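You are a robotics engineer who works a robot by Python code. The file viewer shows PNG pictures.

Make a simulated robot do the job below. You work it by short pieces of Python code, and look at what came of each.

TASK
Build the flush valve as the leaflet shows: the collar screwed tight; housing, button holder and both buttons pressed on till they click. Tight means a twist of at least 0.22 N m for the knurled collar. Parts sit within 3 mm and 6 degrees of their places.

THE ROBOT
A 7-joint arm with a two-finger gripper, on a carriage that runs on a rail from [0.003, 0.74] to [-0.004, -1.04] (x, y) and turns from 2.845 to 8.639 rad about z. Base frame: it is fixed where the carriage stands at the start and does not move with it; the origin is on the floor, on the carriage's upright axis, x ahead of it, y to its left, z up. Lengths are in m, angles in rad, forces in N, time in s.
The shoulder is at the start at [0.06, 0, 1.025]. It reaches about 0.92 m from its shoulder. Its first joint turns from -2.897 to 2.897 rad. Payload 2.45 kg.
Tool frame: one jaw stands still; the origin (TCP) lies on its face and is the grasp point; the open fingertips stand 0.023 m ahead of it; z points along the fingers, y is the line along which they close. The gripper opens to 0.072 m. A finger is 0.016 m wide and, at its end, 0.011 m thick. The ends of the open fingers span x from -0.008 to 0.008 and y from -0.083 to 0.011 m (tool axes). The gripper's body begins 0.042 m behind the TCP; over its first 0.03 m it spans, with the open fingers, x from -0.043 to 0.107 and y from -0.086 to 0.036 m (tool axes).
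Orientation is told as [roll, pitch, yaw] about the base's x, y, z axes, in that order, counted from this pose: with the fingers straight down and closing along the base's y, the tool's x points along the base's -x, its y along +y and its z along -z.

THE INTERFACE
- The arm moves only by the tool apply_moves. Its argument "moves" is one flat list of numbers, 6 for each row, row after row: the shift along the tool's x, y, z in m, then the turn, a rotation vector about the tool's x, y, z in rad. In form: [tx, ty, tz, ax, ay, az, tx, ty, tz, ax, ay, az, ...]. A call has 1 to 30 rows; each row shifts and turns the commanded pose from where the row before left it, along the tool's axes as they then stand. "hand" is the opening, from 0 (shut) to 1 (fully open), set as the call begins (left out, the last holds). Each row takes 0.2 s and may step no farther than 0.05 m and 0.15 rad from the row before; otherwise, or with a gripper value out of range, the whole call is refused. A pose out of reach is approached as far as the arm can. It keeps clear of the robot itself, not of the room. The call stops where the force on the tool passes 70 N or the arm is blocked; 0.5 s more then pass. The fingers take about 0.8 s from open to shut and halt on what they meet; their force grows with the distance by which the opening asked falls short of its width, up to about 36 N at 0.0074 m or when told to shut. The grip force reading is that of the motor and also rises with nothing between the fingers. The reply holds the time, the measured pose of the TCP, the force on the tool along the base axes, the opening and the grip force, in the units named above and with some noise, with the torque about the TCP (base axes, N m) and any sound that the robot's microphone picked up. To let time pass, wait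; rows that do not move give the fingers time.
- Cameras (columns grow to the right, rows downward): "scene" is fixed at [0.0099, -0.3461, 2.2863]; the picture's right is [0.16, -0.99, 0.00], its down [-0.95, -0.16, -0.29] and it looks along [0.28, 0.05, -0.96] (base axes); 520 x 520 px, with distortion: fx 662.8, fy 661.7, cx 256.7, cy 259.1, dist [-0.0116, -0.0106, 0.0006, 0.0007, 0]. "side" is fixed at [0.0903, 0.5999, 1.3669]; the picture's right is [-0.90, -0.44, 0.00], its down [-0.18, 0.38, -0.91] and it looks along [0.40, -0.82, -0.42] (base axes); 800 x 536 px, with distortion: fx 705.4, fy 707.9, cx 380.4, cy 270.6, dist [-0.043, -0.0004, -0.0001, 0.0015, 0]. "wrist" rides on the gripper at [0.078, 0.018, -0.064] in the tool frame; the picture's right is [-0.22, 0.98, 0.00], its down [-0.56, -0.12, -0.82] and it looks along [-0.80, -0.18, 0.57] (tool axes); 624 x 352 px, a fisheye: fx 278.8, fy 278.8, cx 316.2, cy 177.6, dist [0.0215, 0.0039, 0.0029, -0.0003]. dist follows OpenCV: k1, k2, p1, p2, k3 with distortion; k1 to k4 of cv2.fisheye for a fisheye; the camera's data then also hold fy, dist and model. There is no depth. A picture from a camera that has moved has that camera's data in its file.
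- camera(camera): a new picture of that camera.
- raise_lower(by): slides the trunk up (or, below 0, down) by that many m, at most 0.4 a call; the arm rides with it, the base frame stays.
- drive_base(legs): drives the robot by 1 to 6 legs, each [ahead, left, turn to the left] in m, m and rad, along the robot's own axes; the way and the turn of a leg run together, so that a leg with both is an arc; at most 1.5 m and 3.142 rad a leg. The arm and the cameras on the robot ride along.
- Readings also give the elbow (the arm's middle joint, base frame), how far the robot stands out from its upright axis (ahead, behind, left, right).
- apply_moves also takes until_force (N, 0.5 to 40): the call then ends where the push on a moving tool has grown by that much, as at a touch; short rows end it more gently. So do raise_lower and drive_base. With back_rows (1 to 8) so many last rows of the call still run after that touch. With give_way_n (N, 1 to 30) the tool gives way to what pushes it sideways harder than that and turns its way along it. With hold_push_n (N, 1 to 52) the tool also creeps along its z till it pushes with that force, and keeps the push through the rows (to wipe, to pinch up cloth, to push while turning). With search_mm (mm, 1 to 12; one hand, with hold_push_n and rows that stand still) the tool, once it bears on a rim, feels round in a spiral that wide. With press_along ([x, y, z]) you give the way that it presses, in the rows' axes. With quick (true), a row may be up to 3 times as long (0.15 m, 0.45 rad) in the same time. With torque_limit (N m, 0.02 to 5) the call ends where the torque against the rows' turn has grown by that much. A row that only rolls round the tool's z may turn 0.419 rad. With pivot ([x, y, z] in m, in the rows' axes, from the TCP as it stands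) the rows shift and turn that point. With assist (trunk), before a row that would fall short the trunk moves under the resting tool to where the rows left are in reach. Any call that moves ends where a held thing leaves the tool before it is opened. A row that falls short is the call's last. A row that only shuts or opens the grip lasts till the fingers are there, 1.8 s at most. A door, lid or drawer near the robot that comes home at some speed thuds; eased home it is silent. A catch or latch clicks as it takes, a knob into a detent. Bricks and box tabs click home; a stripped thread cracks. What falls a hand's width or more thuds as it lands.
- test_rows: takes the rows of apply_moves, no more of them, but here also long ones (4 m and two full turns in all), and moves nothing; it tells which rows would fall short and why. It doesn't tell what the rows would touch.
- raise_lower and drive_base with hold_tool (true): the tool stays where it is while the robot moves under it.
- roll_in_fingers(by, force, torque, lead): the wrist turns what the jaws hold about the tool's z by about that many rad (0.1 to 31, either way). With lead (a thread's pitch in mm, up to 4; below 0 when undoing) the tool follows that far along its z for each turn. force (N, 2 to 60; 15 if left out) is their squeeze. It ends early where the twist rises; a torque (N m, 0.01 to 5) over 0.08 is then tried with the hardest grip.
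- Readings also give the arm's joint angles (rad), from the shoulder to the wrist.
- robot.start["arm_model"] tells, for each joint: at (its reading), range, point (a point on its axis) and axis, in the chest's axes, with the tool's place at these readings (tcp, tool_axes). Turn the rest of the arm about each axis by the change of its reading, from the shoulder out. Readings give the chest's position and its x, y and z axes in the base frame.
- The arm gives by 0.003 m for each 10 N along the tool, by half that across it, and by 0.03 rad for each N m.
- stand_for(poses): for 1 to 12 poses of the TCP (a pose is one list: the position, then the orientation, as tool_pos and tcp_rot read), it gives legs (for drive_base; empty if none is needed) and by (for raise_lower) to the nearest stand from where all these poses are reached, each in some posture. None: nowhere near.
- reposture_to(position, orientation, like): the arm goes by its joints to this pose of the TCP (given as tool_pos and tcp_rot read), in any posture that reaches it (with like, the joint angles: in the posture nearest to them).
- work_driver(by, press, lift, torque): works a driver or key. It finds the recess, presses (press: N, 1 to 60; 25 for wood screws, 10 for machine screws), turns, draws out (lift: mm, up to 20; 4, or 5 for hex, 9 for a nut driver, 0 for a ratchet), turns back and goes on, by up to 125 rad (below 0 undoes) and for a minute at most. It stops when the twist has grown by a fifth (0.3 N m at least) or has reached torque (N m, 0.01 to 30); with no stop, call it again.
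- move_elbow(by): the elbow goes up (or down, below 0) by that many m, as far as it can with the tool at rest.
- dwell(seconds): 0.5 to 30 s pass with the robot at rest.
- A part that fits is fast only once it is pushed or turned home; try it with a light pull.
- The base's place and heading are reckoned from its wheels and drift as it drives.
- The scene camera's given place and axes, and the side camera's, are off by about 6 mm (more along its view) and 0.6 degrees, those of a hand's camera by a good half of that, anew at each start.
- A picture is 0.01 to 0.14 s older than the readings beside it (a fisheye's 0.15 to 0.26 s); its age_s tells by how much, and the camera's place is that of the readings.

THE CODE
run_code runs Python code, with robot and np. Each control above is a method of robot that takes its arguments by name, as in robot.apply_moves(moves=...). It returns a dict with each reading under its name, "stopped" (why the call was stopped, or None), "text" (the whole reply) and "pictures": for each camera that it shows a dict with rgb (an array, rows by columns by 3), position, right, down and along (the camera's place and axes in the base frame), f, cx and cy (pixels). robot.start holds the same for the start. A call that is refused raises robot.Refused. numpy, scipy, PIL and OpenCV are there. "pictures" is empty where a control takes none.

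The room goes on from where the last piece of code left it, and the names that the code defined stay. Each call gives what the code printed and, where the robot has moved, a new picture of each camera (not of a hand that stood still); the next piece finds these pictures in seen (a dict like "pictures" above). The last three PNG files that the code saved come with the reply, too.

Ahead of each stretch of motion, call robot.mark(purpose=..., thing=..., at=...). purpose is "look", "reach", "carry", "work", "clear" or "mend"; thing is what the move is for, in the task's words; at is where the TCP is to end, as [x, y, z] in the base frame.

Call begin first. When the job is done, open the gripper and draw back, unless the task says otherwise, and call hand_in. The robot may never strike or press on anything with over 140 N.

Request:
begin()

```text
The code runs in /workdir/runs/start0.
time_s: 0.0
tool_pos: [0.0278, -0.4733, 1.1778]
tcp_rot: [0.001, 0.001, 0.0]
wrist_force: [-0.3, 0.9, -0.8]
moment: [0.01, -0.01, 0.01]
finger_gap: 0.0721
grasp_force: 0.1
joint angles: [1.536, 0.288, -0.134, 1.536, -0.426, 1.574, -2.14]
elbow: [0.0619, -0.1503, 1.4044]
trunk travel left (down, up): [-0.508, 0.082]
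robot x, y, heading: [-0.0003, 0.0023, -0.006]
stands out: [0.218, 0.228, 0.95, 1.251]
chest position: [0.0003, 0.0007, 1.0248]
chest axes: [[1.0, 0.0, 0.0], [0.0, 1.0, 0.0], [0.0, 0.0, 1.0]]
at 0 s; pictures: scene, wrist, side
```

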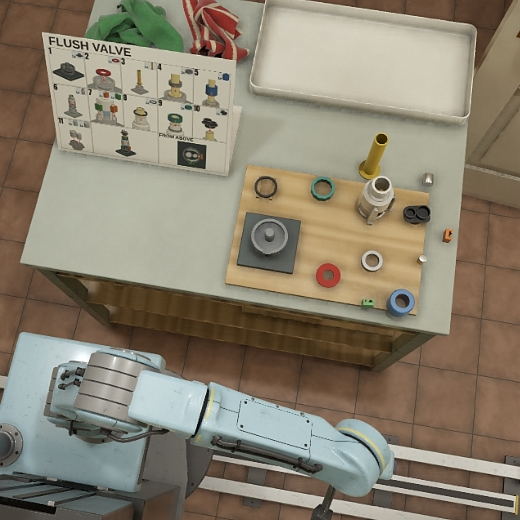

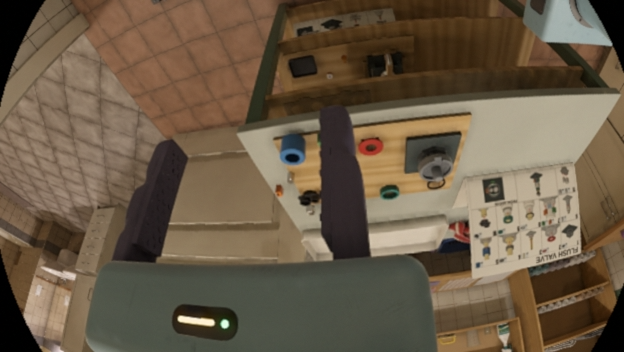

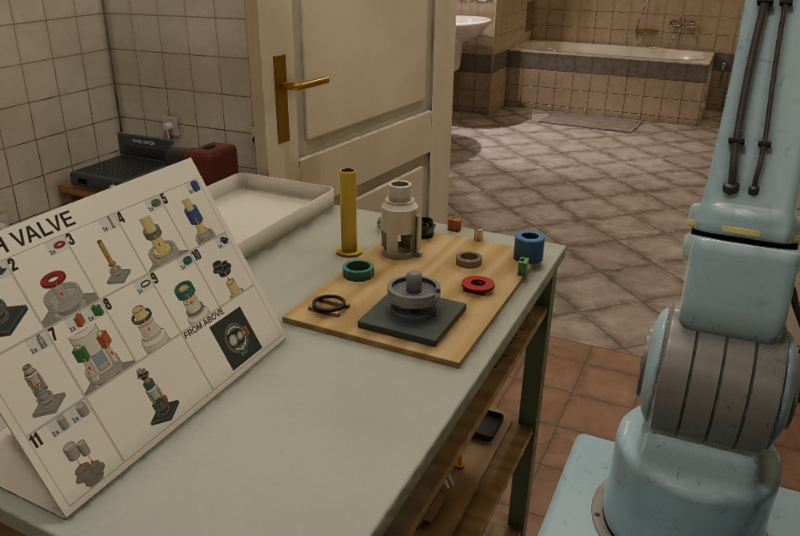

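```python
import cv2, os, json
from PIL import Image
print(robot.start.keys())
print(robot.start['text'])
print(robot.start['arm_model'])
P=robot.start['pictures']
for k,v in P.items():
    print(k,{a:(b if a!='rgb' else b.shape) for a,b in v.items()})
def crop(img,x0,y0,x1,y1,s,name):
    im=cv2.resize(img[y0:y1,x0:x1],None,fx=s,fy=s,interpolation=cv2.INTER_CUBIC)
    Image.fromarray(im).save(name)
crop(P['side']['rgb'],0,150,300,520,4,'a.png')
crop(P['scene']['rgb'],35,25,245,185,6,'b.png')
crop(P['side']['rgb'],270,150,580,380,4,'c.png')
print(os.listdir('.'))
```

```text
dict_keys(['stopped', 'text', 'time_s', 'tool_pos', 'tcp_rot', 'wrist_force', 'moment', 'finger_gap', 'grasp_force', 'joint angles', 'elbow', 'trunk travel left (down, up)', 'robot x, y, heading', 'stands out', 'chest position', 'chest axes', 'pictures', 'arm_model'])
time_s: 0.0
tool_pos: [0.0278, -0.4733, 1.1778]
tcp_rot: [0.001, 0.001, 0.0]
wrist_force: [-0.3, 0.9, -0.8]
moment: [0.01, -0.01, 0.01]
finger_gap: 0.0721
grasp_force: 0.1
joint angles: [1.536, 0.288, -0.134, 1.536, -0.426, 1.574, -2.14]
elbow: [0.0619, -0.1503, 1.4044]
trunk travel left (down, up): [-0.508, 0.082]
robot x, y, heading: [-0.0003, 0.0023, -0.006]
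stands out: [0.218, 0.228, 0.95, 1.251]
chest position: [0.0003, 0.0007, 1.0248]
chest axes: [[1.0, 0.0, 0.0], [0.0, 1.0, 0.0], [0.0, 0.0, 1.0]]
{'at': [1.53641, 0.28833, -0.13387, 1.53554, -0.42534, 1.57359, -2.13942], 'range': [[-2.86234, 2.86234], [-1.46608, 2.05949], [-2.56563, 2.56563], [0.03491, 2.56563], [-2.86234, 2.86234], [-2.86234, 2.86234], [-3.00197, 3.00197]], 'point': [[0.06, 0.0, -0.1684], [0.06, 0.0, 0.0], [0.0612, -0.0346, 0.1167], [0.0601, -0.1518, 0.3783], [0.0502, -0.2614, 0.3897], [0.0282, -0.4738, 0.3351], [0.0282, -0.4738, 0.2651]], 'axis': [[0.0, 0.0, -1.0], [0.9994, 0.0344, 0.0], [0.0098, -0.2841, 0.9587], [0.9949, -0.0937, -0.0379], [-0.1002, -0.9636, -0.2479], [0.7299, -0.4664, -0.4998], [0.0004, -0.0003, -1.0]], 'slides': [False, False, False, False, False, False, False], 'tcp': [0.0282, -0.4738, 0.1535], 'tool_axes': [[-1.0, 0.0, -0.0004], [-0.0001, 1.0, -0.0003], [0.0004, -0.0003, -1.0]]}
scene {'position': array([ 0.0099, -0.3461,  2.2863]), 'right': array([ 0.1639, -0.9865,  0.    ]), 'down': array([-0.9454, -0.157 , -0.2856]), 'along': array([ 0.2817,  0.0468, -0.9584]), 'f': 662.8, 'cx': 256.7, 'cy': 259.1, 'fy': 661.7, 'dist': array([-0.0116, -0.0106,  0.0006,  0.0007,  0.    ]), 'model': 'radial', 'age_s': 0.103, 'rgb': (520, 520, 3)}
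wrist {'position': array([-0.0511, -0.4554,  1.2437]), 'right': array([ 0.2186,  0.9758, -0.0012]), 'down': array([ 0.5606, -0.1245,  0.8186]), 'along': array([ 0.7988, -0.1796, -0.5743]), 'f': 278.8, 'cx': 316.2, 'cy': 177.6, 'fy': 278.8, 'dist': array([ 0.0215,  0.0039,  0.0029, -0.0003]), 'model': 'fisheye', 'age_s': 0.216, 'rgb': (352, 624, 3)}
side {'position': array([0.0903, 0.5999, 1.3669]), 'right': array([-0.8978, -0.4404,  0.    ]), 'down': array([-0.1842,  0.3756, -0.9083]), 'along': array([ 0.4   , -0.8155, -0.4184]), 'f': 705.4, 'cx': 380.4, 'cy': 270.6, 'fy': 707.9, 'dist': array([-0.043 , -0.0004, -0.0001,  0.0015,  0.    ]), 'model': 'radial', 'age_s': 0.048, 'rgb': (536, 800, 3)}
['now.json', '.link', '.new', 'a.png', '.mark', 'c.png', '.shown', 'printed.txt', 'pics', 'b.png']
at 0 s; pictures: a.png, b.png, c.png
```

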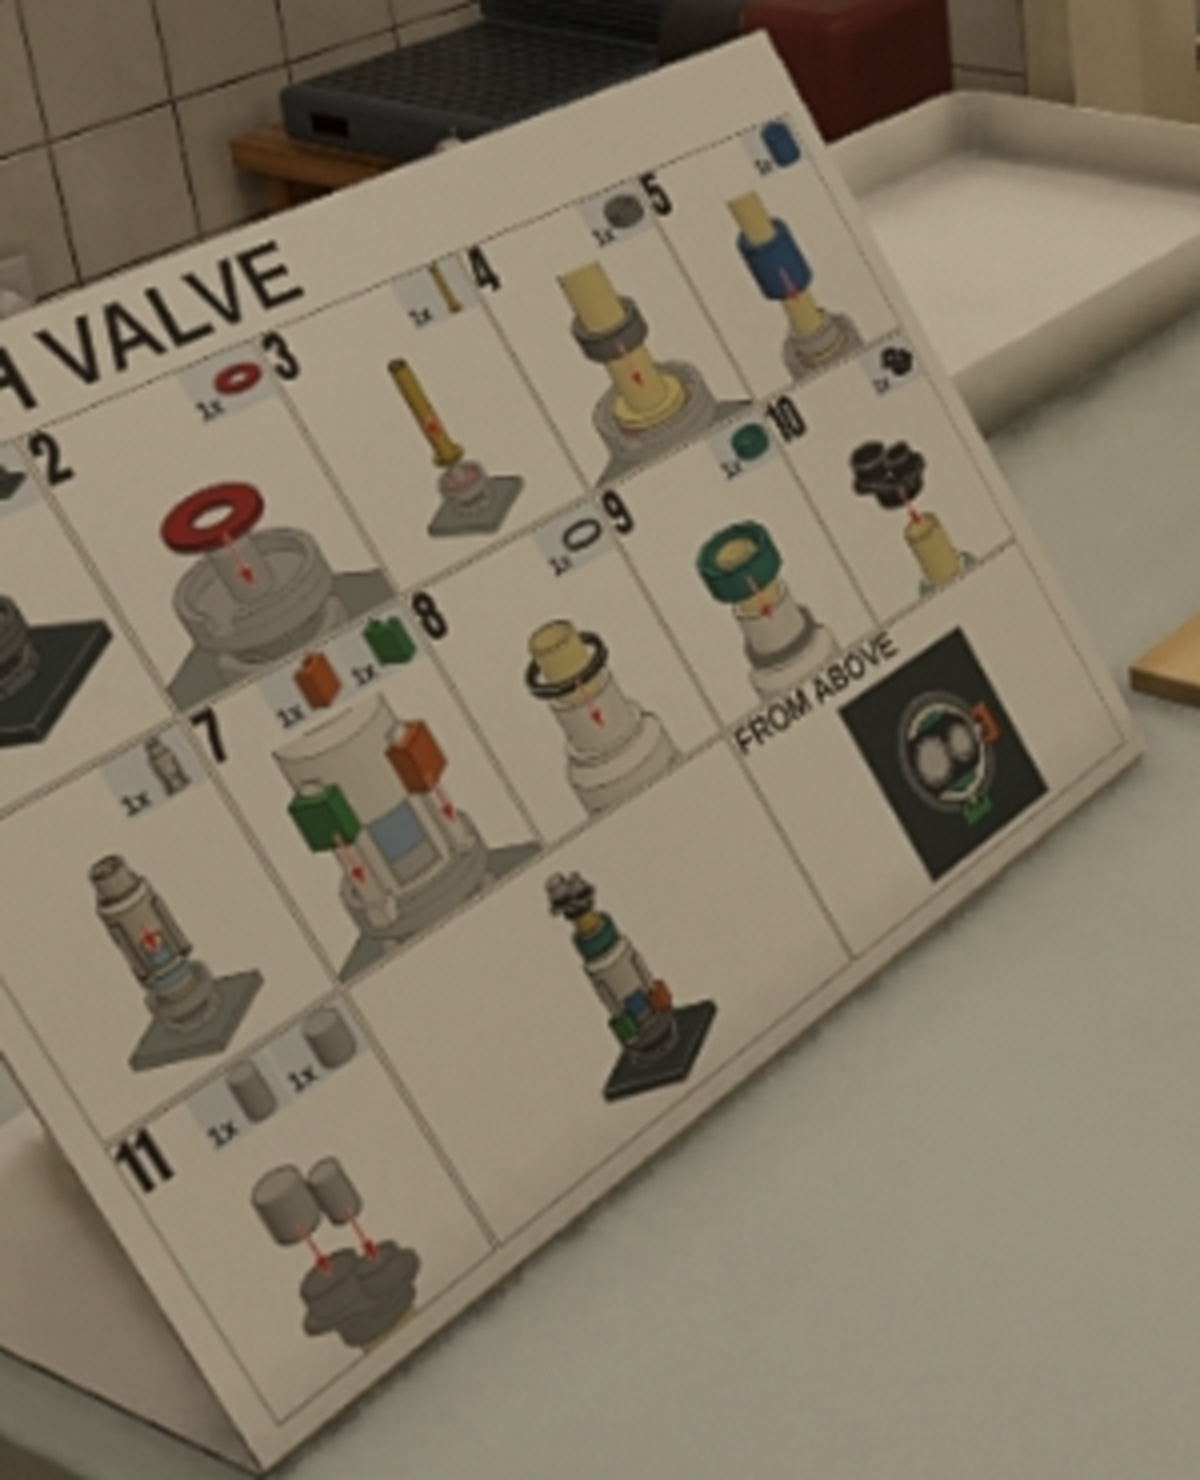

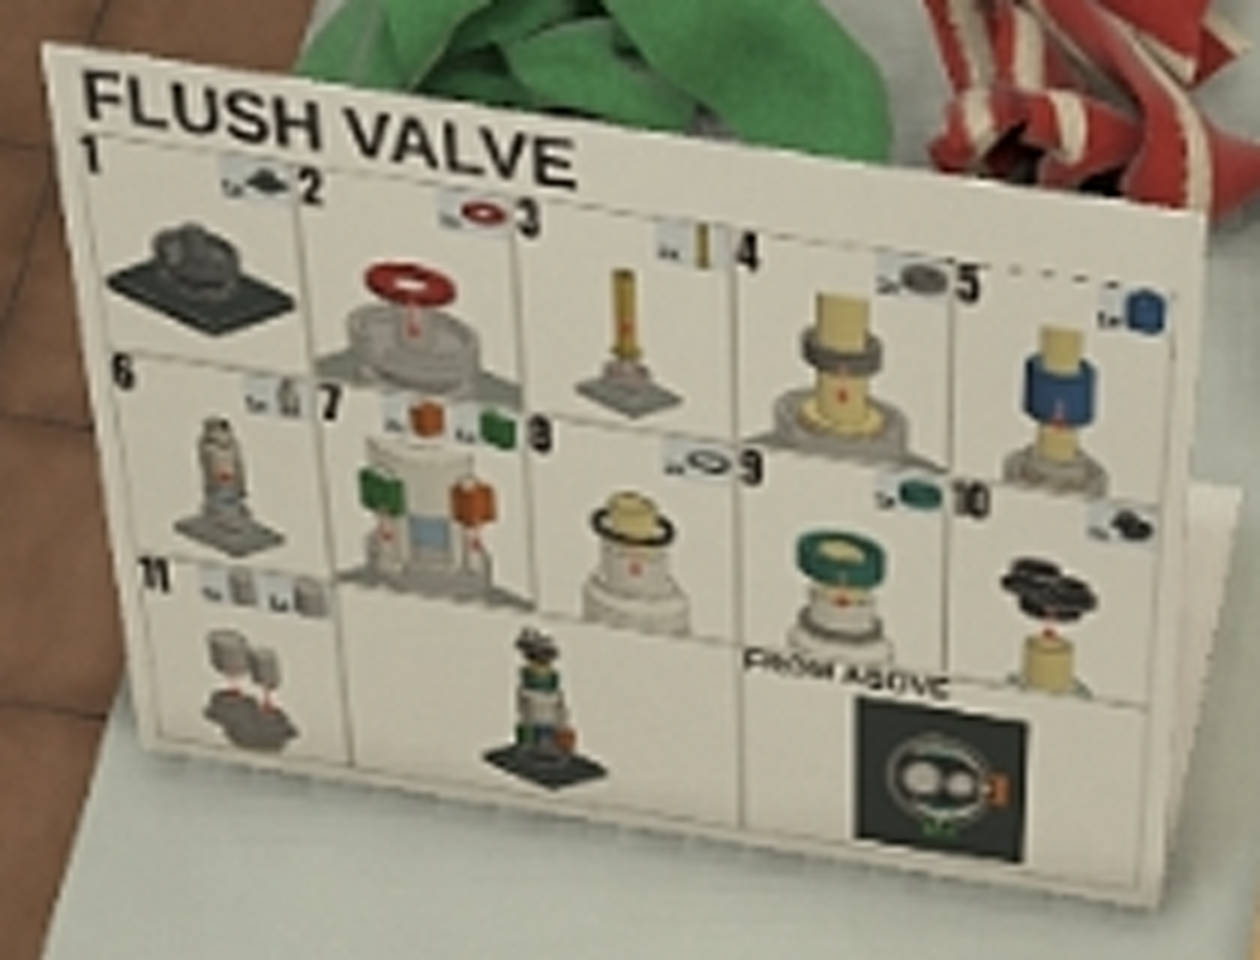

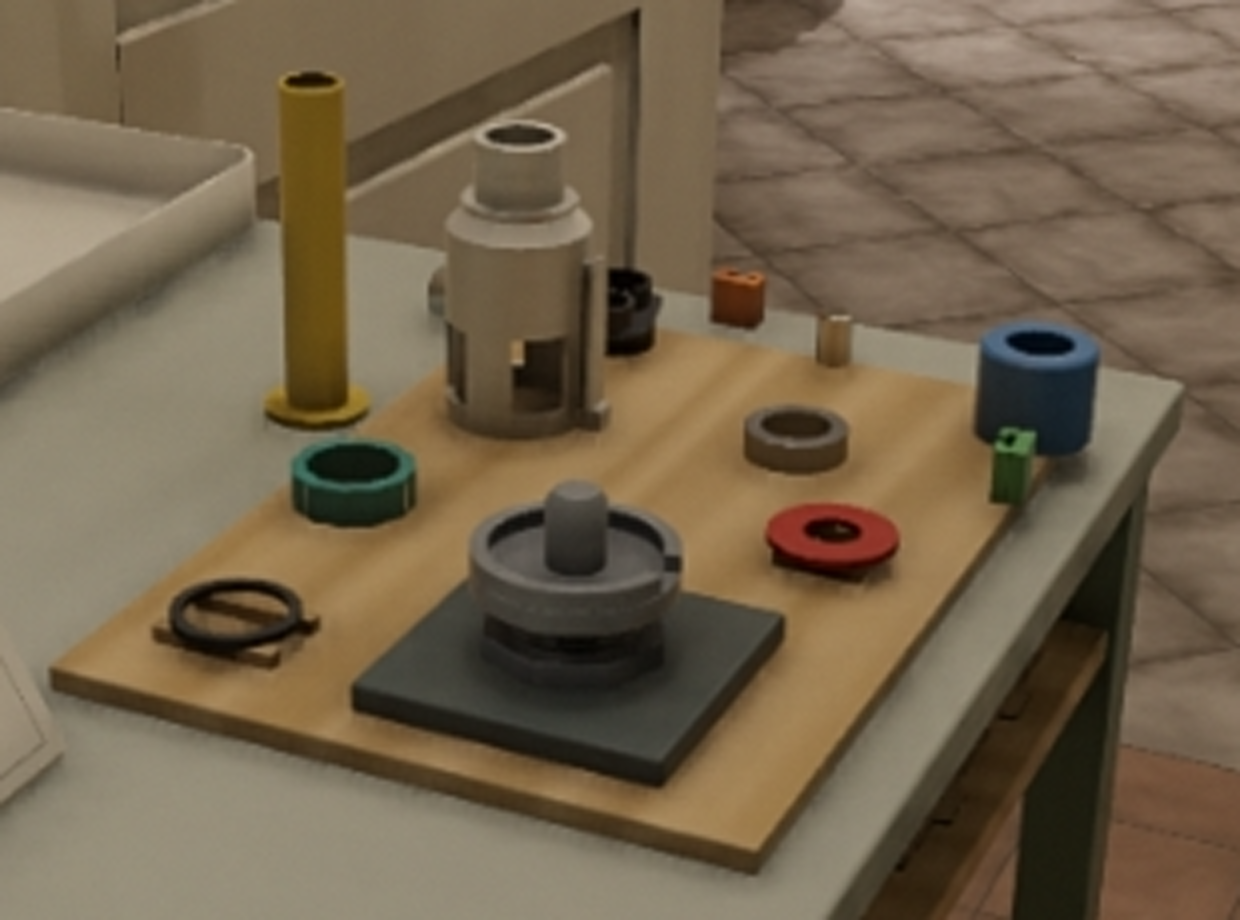

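```python
def avg(cam,n=8):
    ims=[];p=None
    for i in range(n):
        p=robot.camera(camera=cam)['pictures'][cam]; ims.append(p['rgb'].astype(np.float32))
    q=dict(p); q['rgbf']=np.mean(ims,0); q['rgb']=np.clip(q['rgbf']+.5,0,255).astype(np.uint8)
    return q
S0=avg('scene',12); D0=avg('side',12); W0=avg('wrist',6)
def crop(img,x0,y0,x1,y1,s,name=None,gain=1.0,gam=1.0,grid=0):
    im=cv2.resize(img[y0:y1,x0:x1].astype(np.float32),None,fx=s,fy=s,interpolation=cv2.INTER_LANCZOS4)
    im=(np.clip(im*gain/255,0,1)**gam*255).astype(np.uint8)
    if grid:
        im=np.ascontiguousarray(im)
        for x in range((x0//grid+1)*grid,x1,grid):
            X=int((x-x0+.5)*s); cv2.line(im,(X,0),(X,8),(255,255,0),1); cv2.putText(im,str(x),(X-12,22),0,.4,(255,255,0),1)
        for y in range((y0//grid+1)*grid,y1,grid):
            Y=int((y-y0+.5)*s); cv2.line(im,(0,Y),(8,Y),(255,255,0),1); cv2.putText(im,str(y),(10,Y+4),0,.4,(255,255,0),1)
    if name: Image.fromarray(im).save(name)
    return im
crop(S0['rgbf'],220,120,465,325,6,'a.png',gam=.8,grid=10)
crop(D0['rgbf'],270,150,580,380,5,'b.png',gain=1.3,gam=.8,grid=10)
crop(S0['rgbf'],345,160,465,280,11,'c.png',gam=.7,grid=10)
```

```text
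at 0 s; pictures: a.png, b.png, c.png
```

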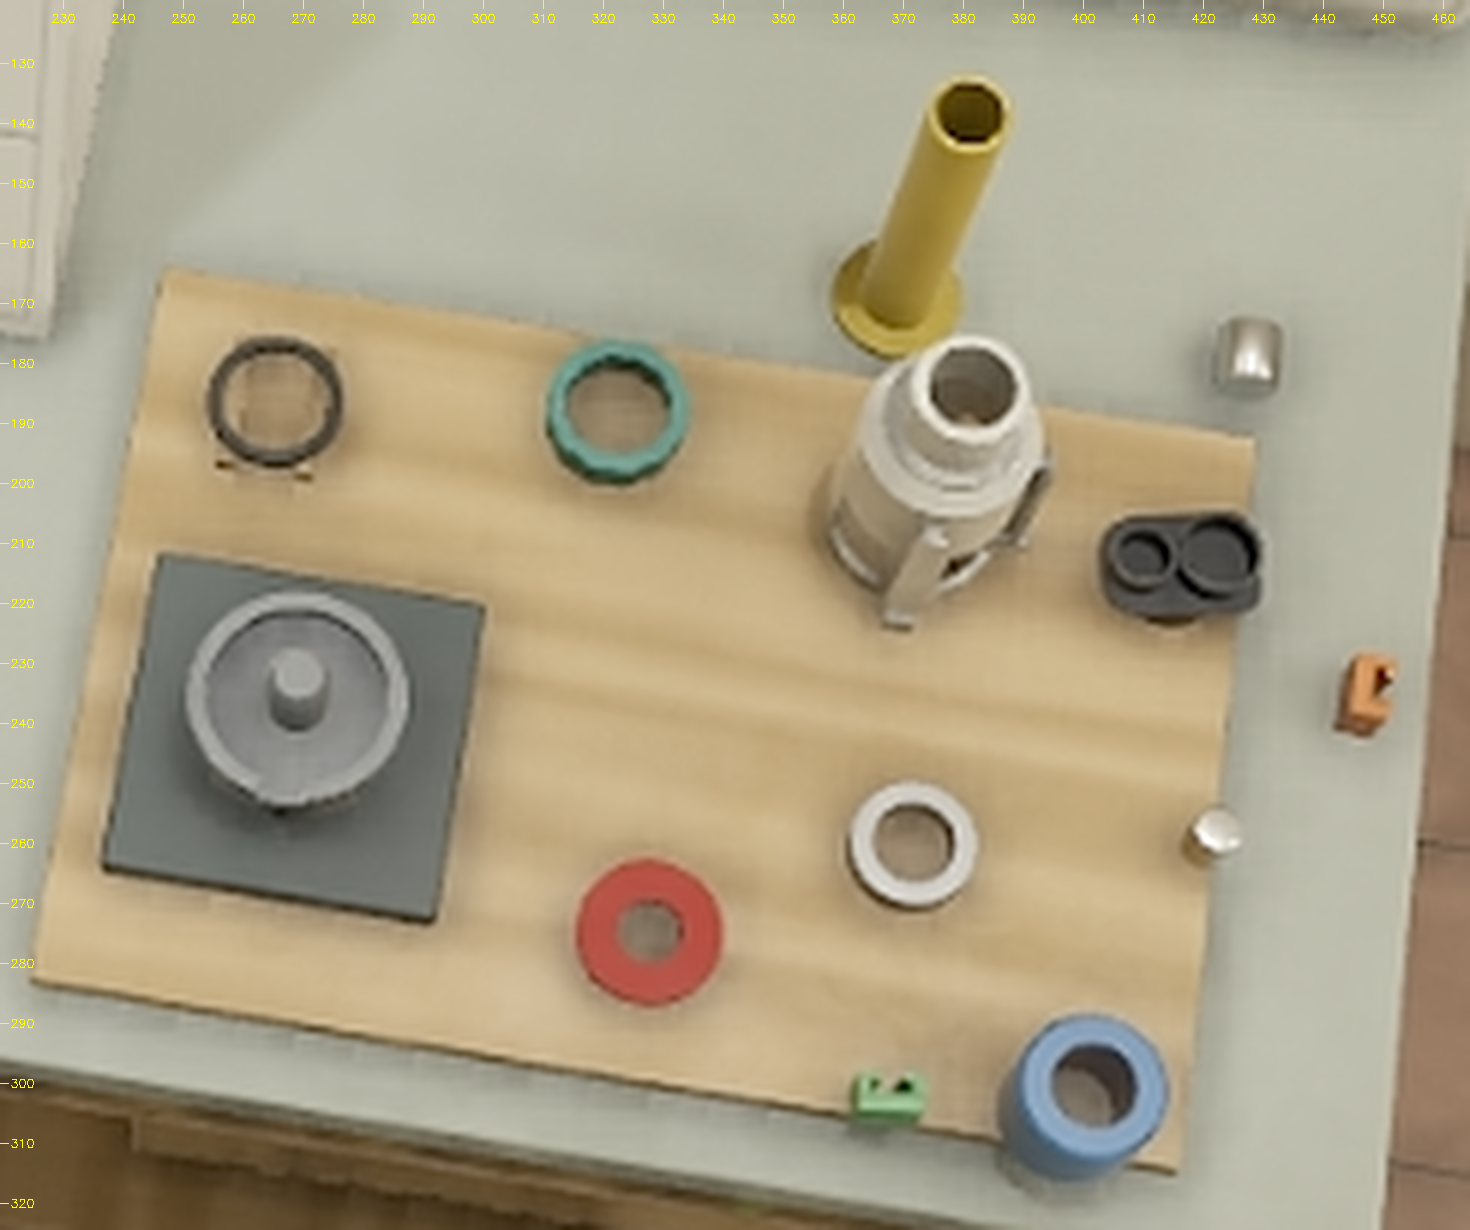

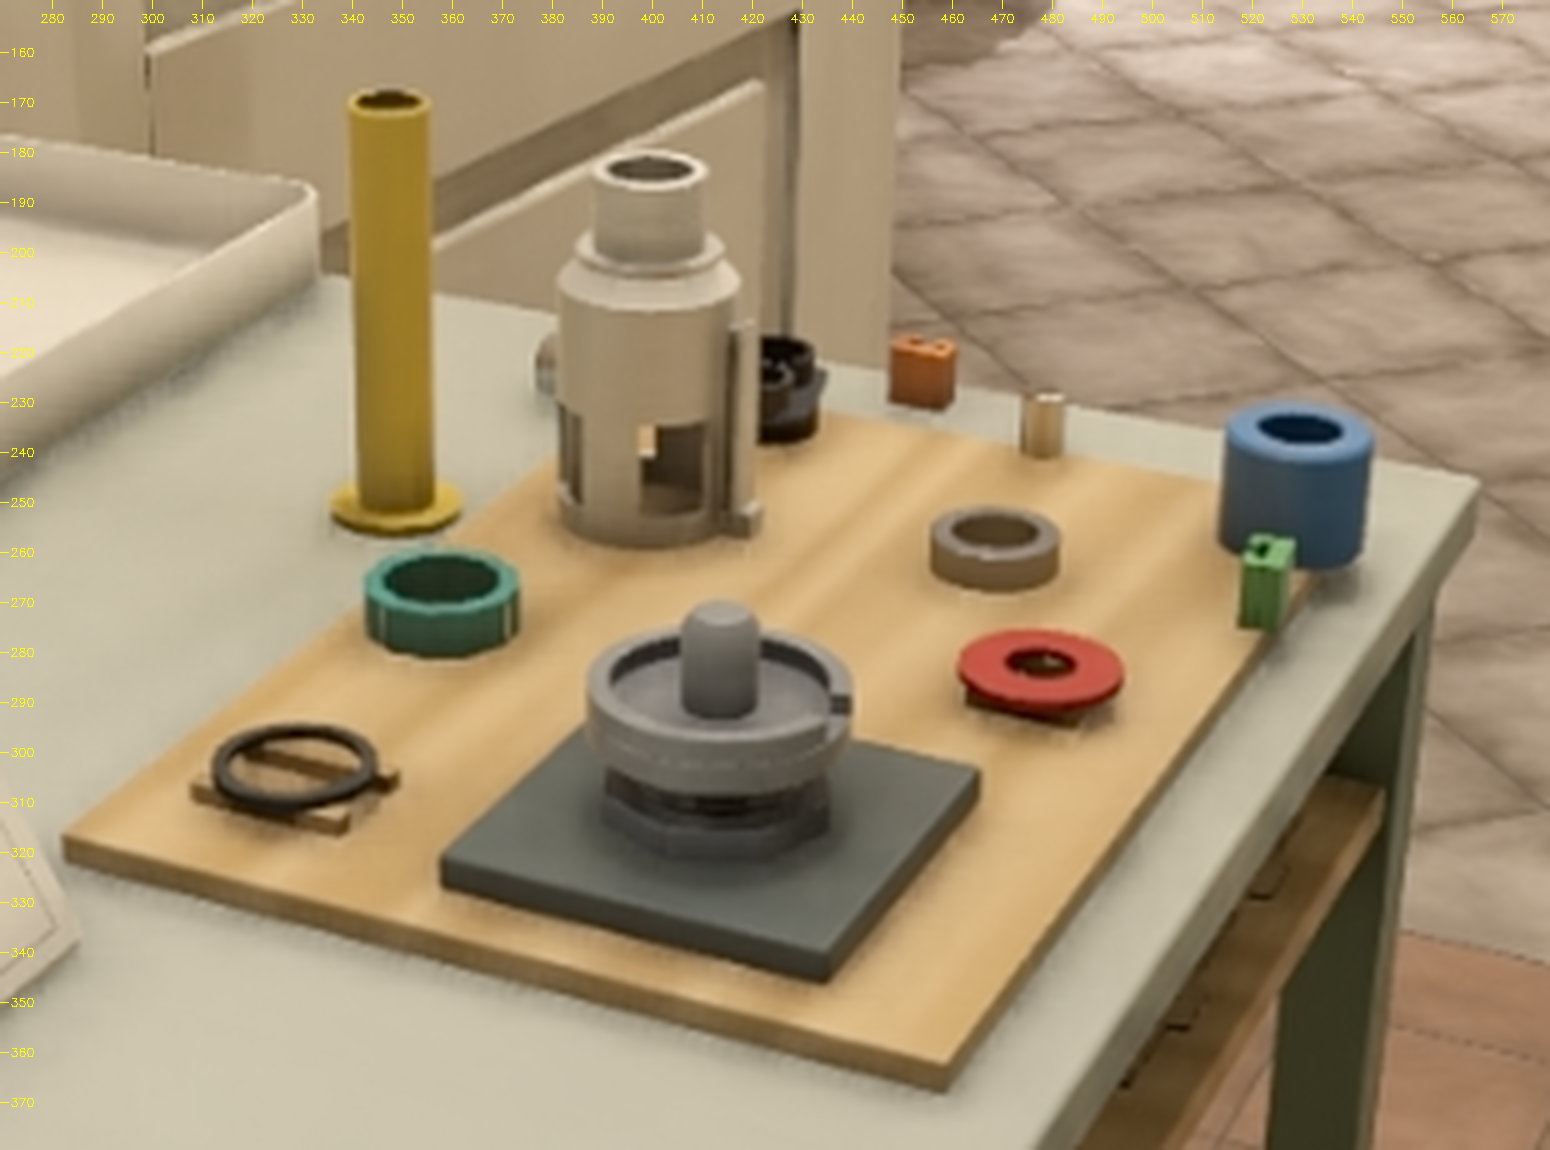

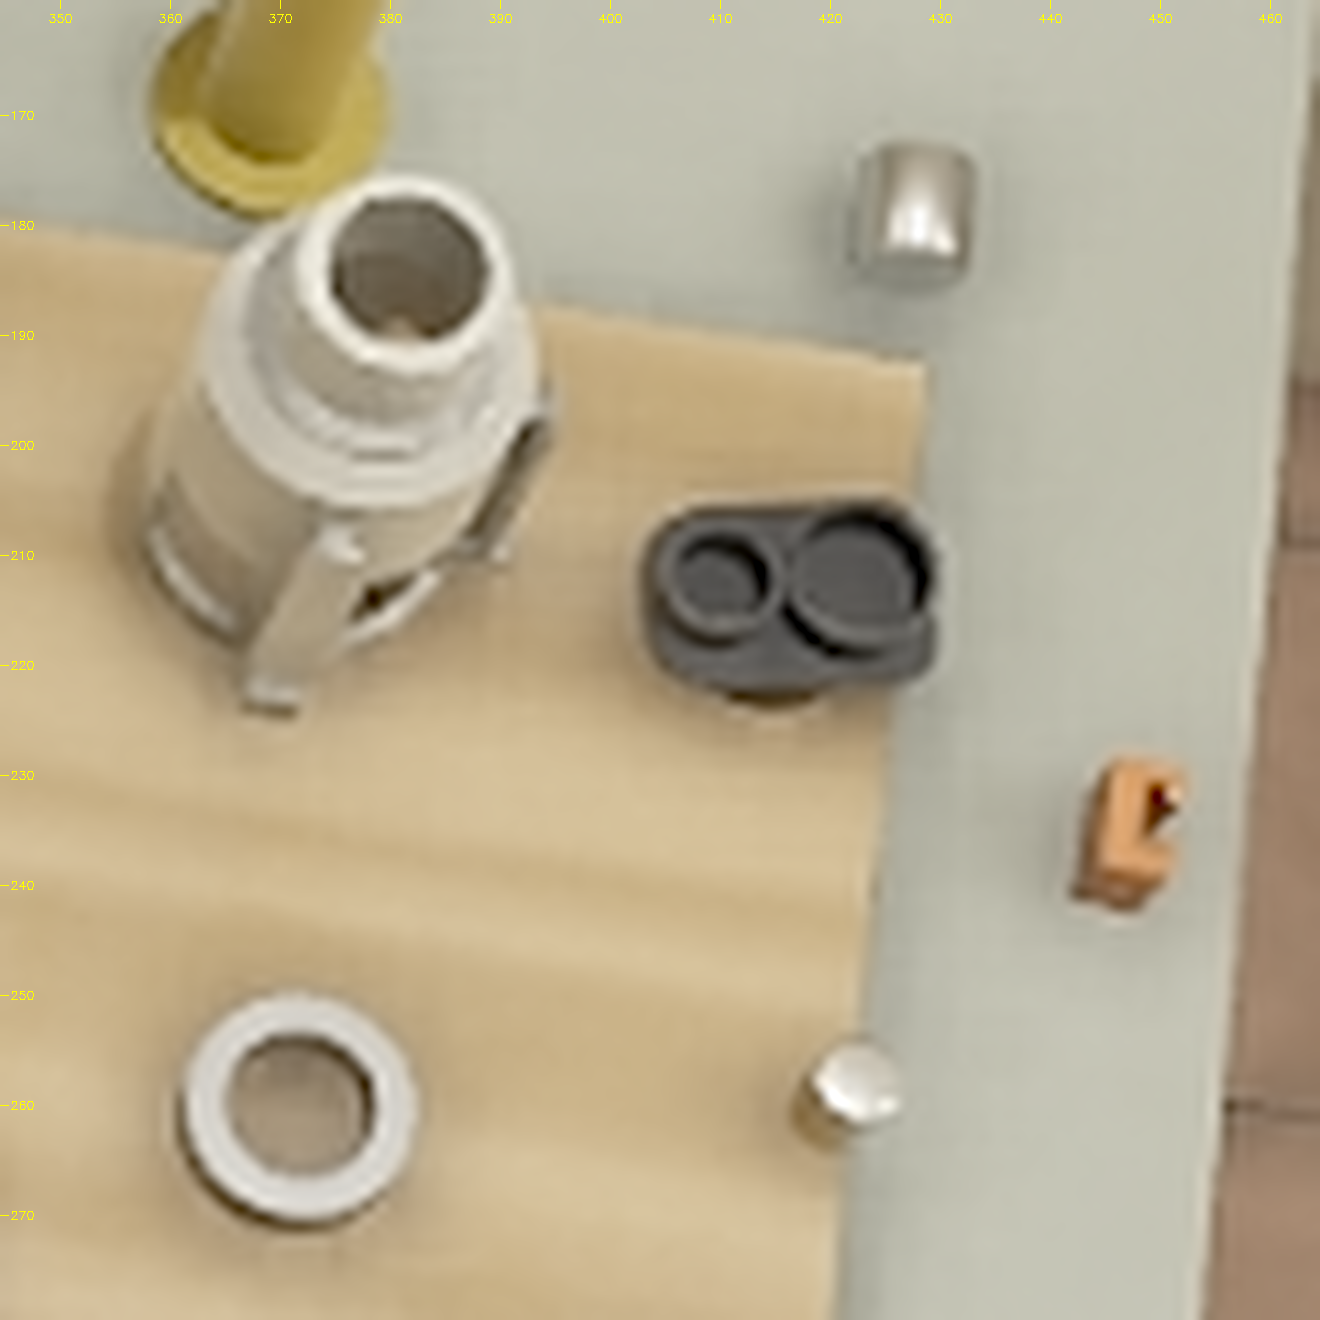

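```python
from scipy.spatial.transform import Rotation as Rot
from scipy.optimize import least_squares
np.set_printoptions(precision=4,suppress=True,linewidth=150)
def Kof(p): return np.array([[p['f'],0,p['cx']],[0,p['fy'],p['cy']],[0,0,1.]])
def Rc(p):
    M=np.array([p['right'],p['down'],p['along']],float); U,_,V=np.linalg.svd(M); return U@V
def ray(p,uv):
    uv=np.array(uv,float).reshape(-1,1,2)
    if p['model']=='fisheye':
        x=(uv[:,0,0]-p['cx'])/p['f']; y=(uv[:,0,1]-p['cy'])/p['fy']; td=np.hypot(x,y)+1e-12; t=td.copy(); k=p['dist']
        for _ in range(12): t=td/(1+k[0]*t**2+k[1]*t**4+k[2]*t**6+k[3]*t**8)
        d=np.c_[np.sin(t)*x/td,np.sin(t)*y/td,np.cos(t)]
    else:
        n=cv2.undistortPoints(uv,Kof(p),np.array(p['dist'])).reshape(-1,2); d=np.c_[n,np.ones(len(n))]; d/=np.linalg.norm(d,axis=1,keepdims=True)
    return d@Rc(p)
def proj(p,X):
    X=np.array(X,float).reshape(-1,3); c=(X-p['position'])@Rc(p).T; k=p['dist']
    if p['model']=='fisheye':
        r=np.hypot(c[:,0],c[:,1])+1e-12; t=np.arctan2(r,c[:,2]); td=t*(1+k[0]*t**2+k[1]*t**4+k[2]*t**6+k[3]*t**8)
        return np.c_[p['f']*td*c[:,0]/r+p['cx'],p['fy']*td*c[:,1]/r+p['cy']]
    x=c[:,0]/c[:,2]; y=c[:,1]/c[:,2]; r2=x*x+y*y; f=1+k[0]*r2+k[1]*r2*r2+k[4]*r2**3
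    return np.c_[p['f']*(x*f+2*k[2]*x*y+k[3]*(r2+2*x*x))+p['cx'],p['fy']*(y*f+k[2]*(r2+2*y*y)+2*k[3]*x*y)+p['cy']]
def onz(p,uv,z):
    d=ray(p,uv); o=p['position']; return o+d*((z-o[2])/d[:,2])[:,None]
def tri(*obs):
    A=np.zeros((3,3));b=np.zeros(3)
    for p,uv in obs:
        d=ray(p,uv)[0]; M=np.eye(3)-np.outer(d,d); A+=M; b+=M@p['position']
    X=np.linalg.solve(A,b); return X,[ (proj(p,X)[0]-uv).round(1) for p,uv in obs]
sa=lambda x,y:(220+x/6-.5,120+y/6-.5)
sb=lambda x,y:(270+x/5-.5,150+y/5-.5)
pts={'tube_top':((970,113),(389,101)),'hous_top':((970,388),(650,169)),'post_top':((299,671),(720,612)),
'base_rim':((298,697),(720,684)),'red':((649,931),(1041,664)),'grey':((914,843),(995,531)),'blue':((1092,1086),(1299,427)),
'collar':((618,406),(442,581)),'oring':((275,401),(295,764)),'sbtn':((1218,831),(1044,398)),'orange':((1371,682),(925,343)),'green':((890,1088),(1269,547)),
'plateNL':((102,862),(827,952)),'plateFL':((160,553),(441,856)),'plateNR':((435,917),(980,769)),'boardNL':((32,980),(948,1066)),'boardFL':((165,267),(63,836)),'tube_fl':((897,297),(396,502))}
for k,(a,b) in pts.items():
    print(k,*tri((S0,sa(*a)),(D0,sb(*b))))
# leaflet rectify
src=np.float32([[35+42/6,25+42/6],[35+1207/6,25+213/6],[35+1160/6,25+907/6],[35+143/6,25+748/6]])-.5
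dst=np.float32([[0,0],[1500,0],[1500,1060],[0,1060]])
im=cv2.warpPerspective(S0['rgb'],cv2.getPerspectiveTransform(src,dst),(1500,1060),flags=cv2.INTER_LANCZOS4); Image.fromarray(im).save('a.png')
H=cv2.getPerspectiveTransform(src,dst)
def s2l(x,y): return cv2.perspectiveTransform(np.float32([[[35+x/6-.5,25+y/6-.5]]]),H)[0,0]
src2=np.float32([[762/4,150+30/4],[1143/4,150+755/4],[262/4,150+1468/4],[22/4,150+437/4]])-.5
dst2=np.float32([[1500,0],[1500,1060],[0,1060],s2l(293,166)])
im=cv2.warpPerspective(np.clip(D0['rgbf']*1.45,0,255).astype(np.uint8),cv2.getPerspectiveTransform(src2,dst2),(1500,1060),flags=cv2.INTER_LANCZOS4); Image.fromarray(im).save('b.png')
crop(W0['rgbf'],230,70,624,290,4,'c.png',grid=20)
```

```text
tube_top [ 0.7013 -0.5035  0.9918] [array([0.1, 0.8]), array([-0.8, -0.4])]
hous_top [ 0.6017 -0.5174  0.9758] [array([0.1, 0.9]), array([-1. , -0.4])]
post_top [ 0.4768 -0.2967  0.9167] [array([0.1, 1.2]), array([-1.6, -0.7])]
base_rim [ 0.4757 -0.2969  0.8923] [array([0.1, 0.9]), array([-1.3, -0.5])]
red [ 0.4194 -0.4396  0.8496] [array([0. , 1.3]), array([-1.6, -0.6])]
grey [ 0.4692 -0.5331  0.8525] [array([0. , 1.2]), array([-1.3, -0.5])]
blue [ 0.378  -0.6028  0.8844] [array([-0. ,  1.4]), array([-1.5, -0.5])]
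collar [ 0.6265 -0.3992  0.8553] [array([0.1, 0.8]), array([-1. , -0.4])]
oring [ 0.6101 -0.2671  0.8478] [array([0.1, 0.7]), array([-0.9, -0.4])]
sbtn [ 0.4891 -0.6434  0.8624] [array([0. , 1.3]), array([-1.4, -0.5])]
orange [ 0.5592 -0.6967  0.8561] [array([0.1, 1.5]), array([-1.6, -0.6])]
green [ 0.3691 -0.5334  0.8658] [array([-0. ,  1.8]), array([-2.1, -0.7])]
plateNL [ 0.4132 -0.2329  0.8475] [array([0. , 1.1]), array([-1.7, -0.7])]
plateFL [ 0.5398 -0.2336  0.848 ] [array([0.1, 0.9]), array([-1.2, -0.5])]
plateNR [ 0.4122 -0.3598  0.8484] [array([0. , 1.2]), array([-1.6, -0.6])]
boardNL [ 0.3677 -0.2135  0.8321] [array([-0.,  1.]), array([-1.6, -0.6])]
boardFL [ 0.6652 -0.2141  0.8344] [array([0.2, 0.8]), array([-1.1, -0.5])]
tube_fl [ 0.7016 -0.5032  0.8316] [array([0.1, 0.7]), array([-0.8, -0.4])]
at 0 s; pictures: a.png, b.png, c.png
```

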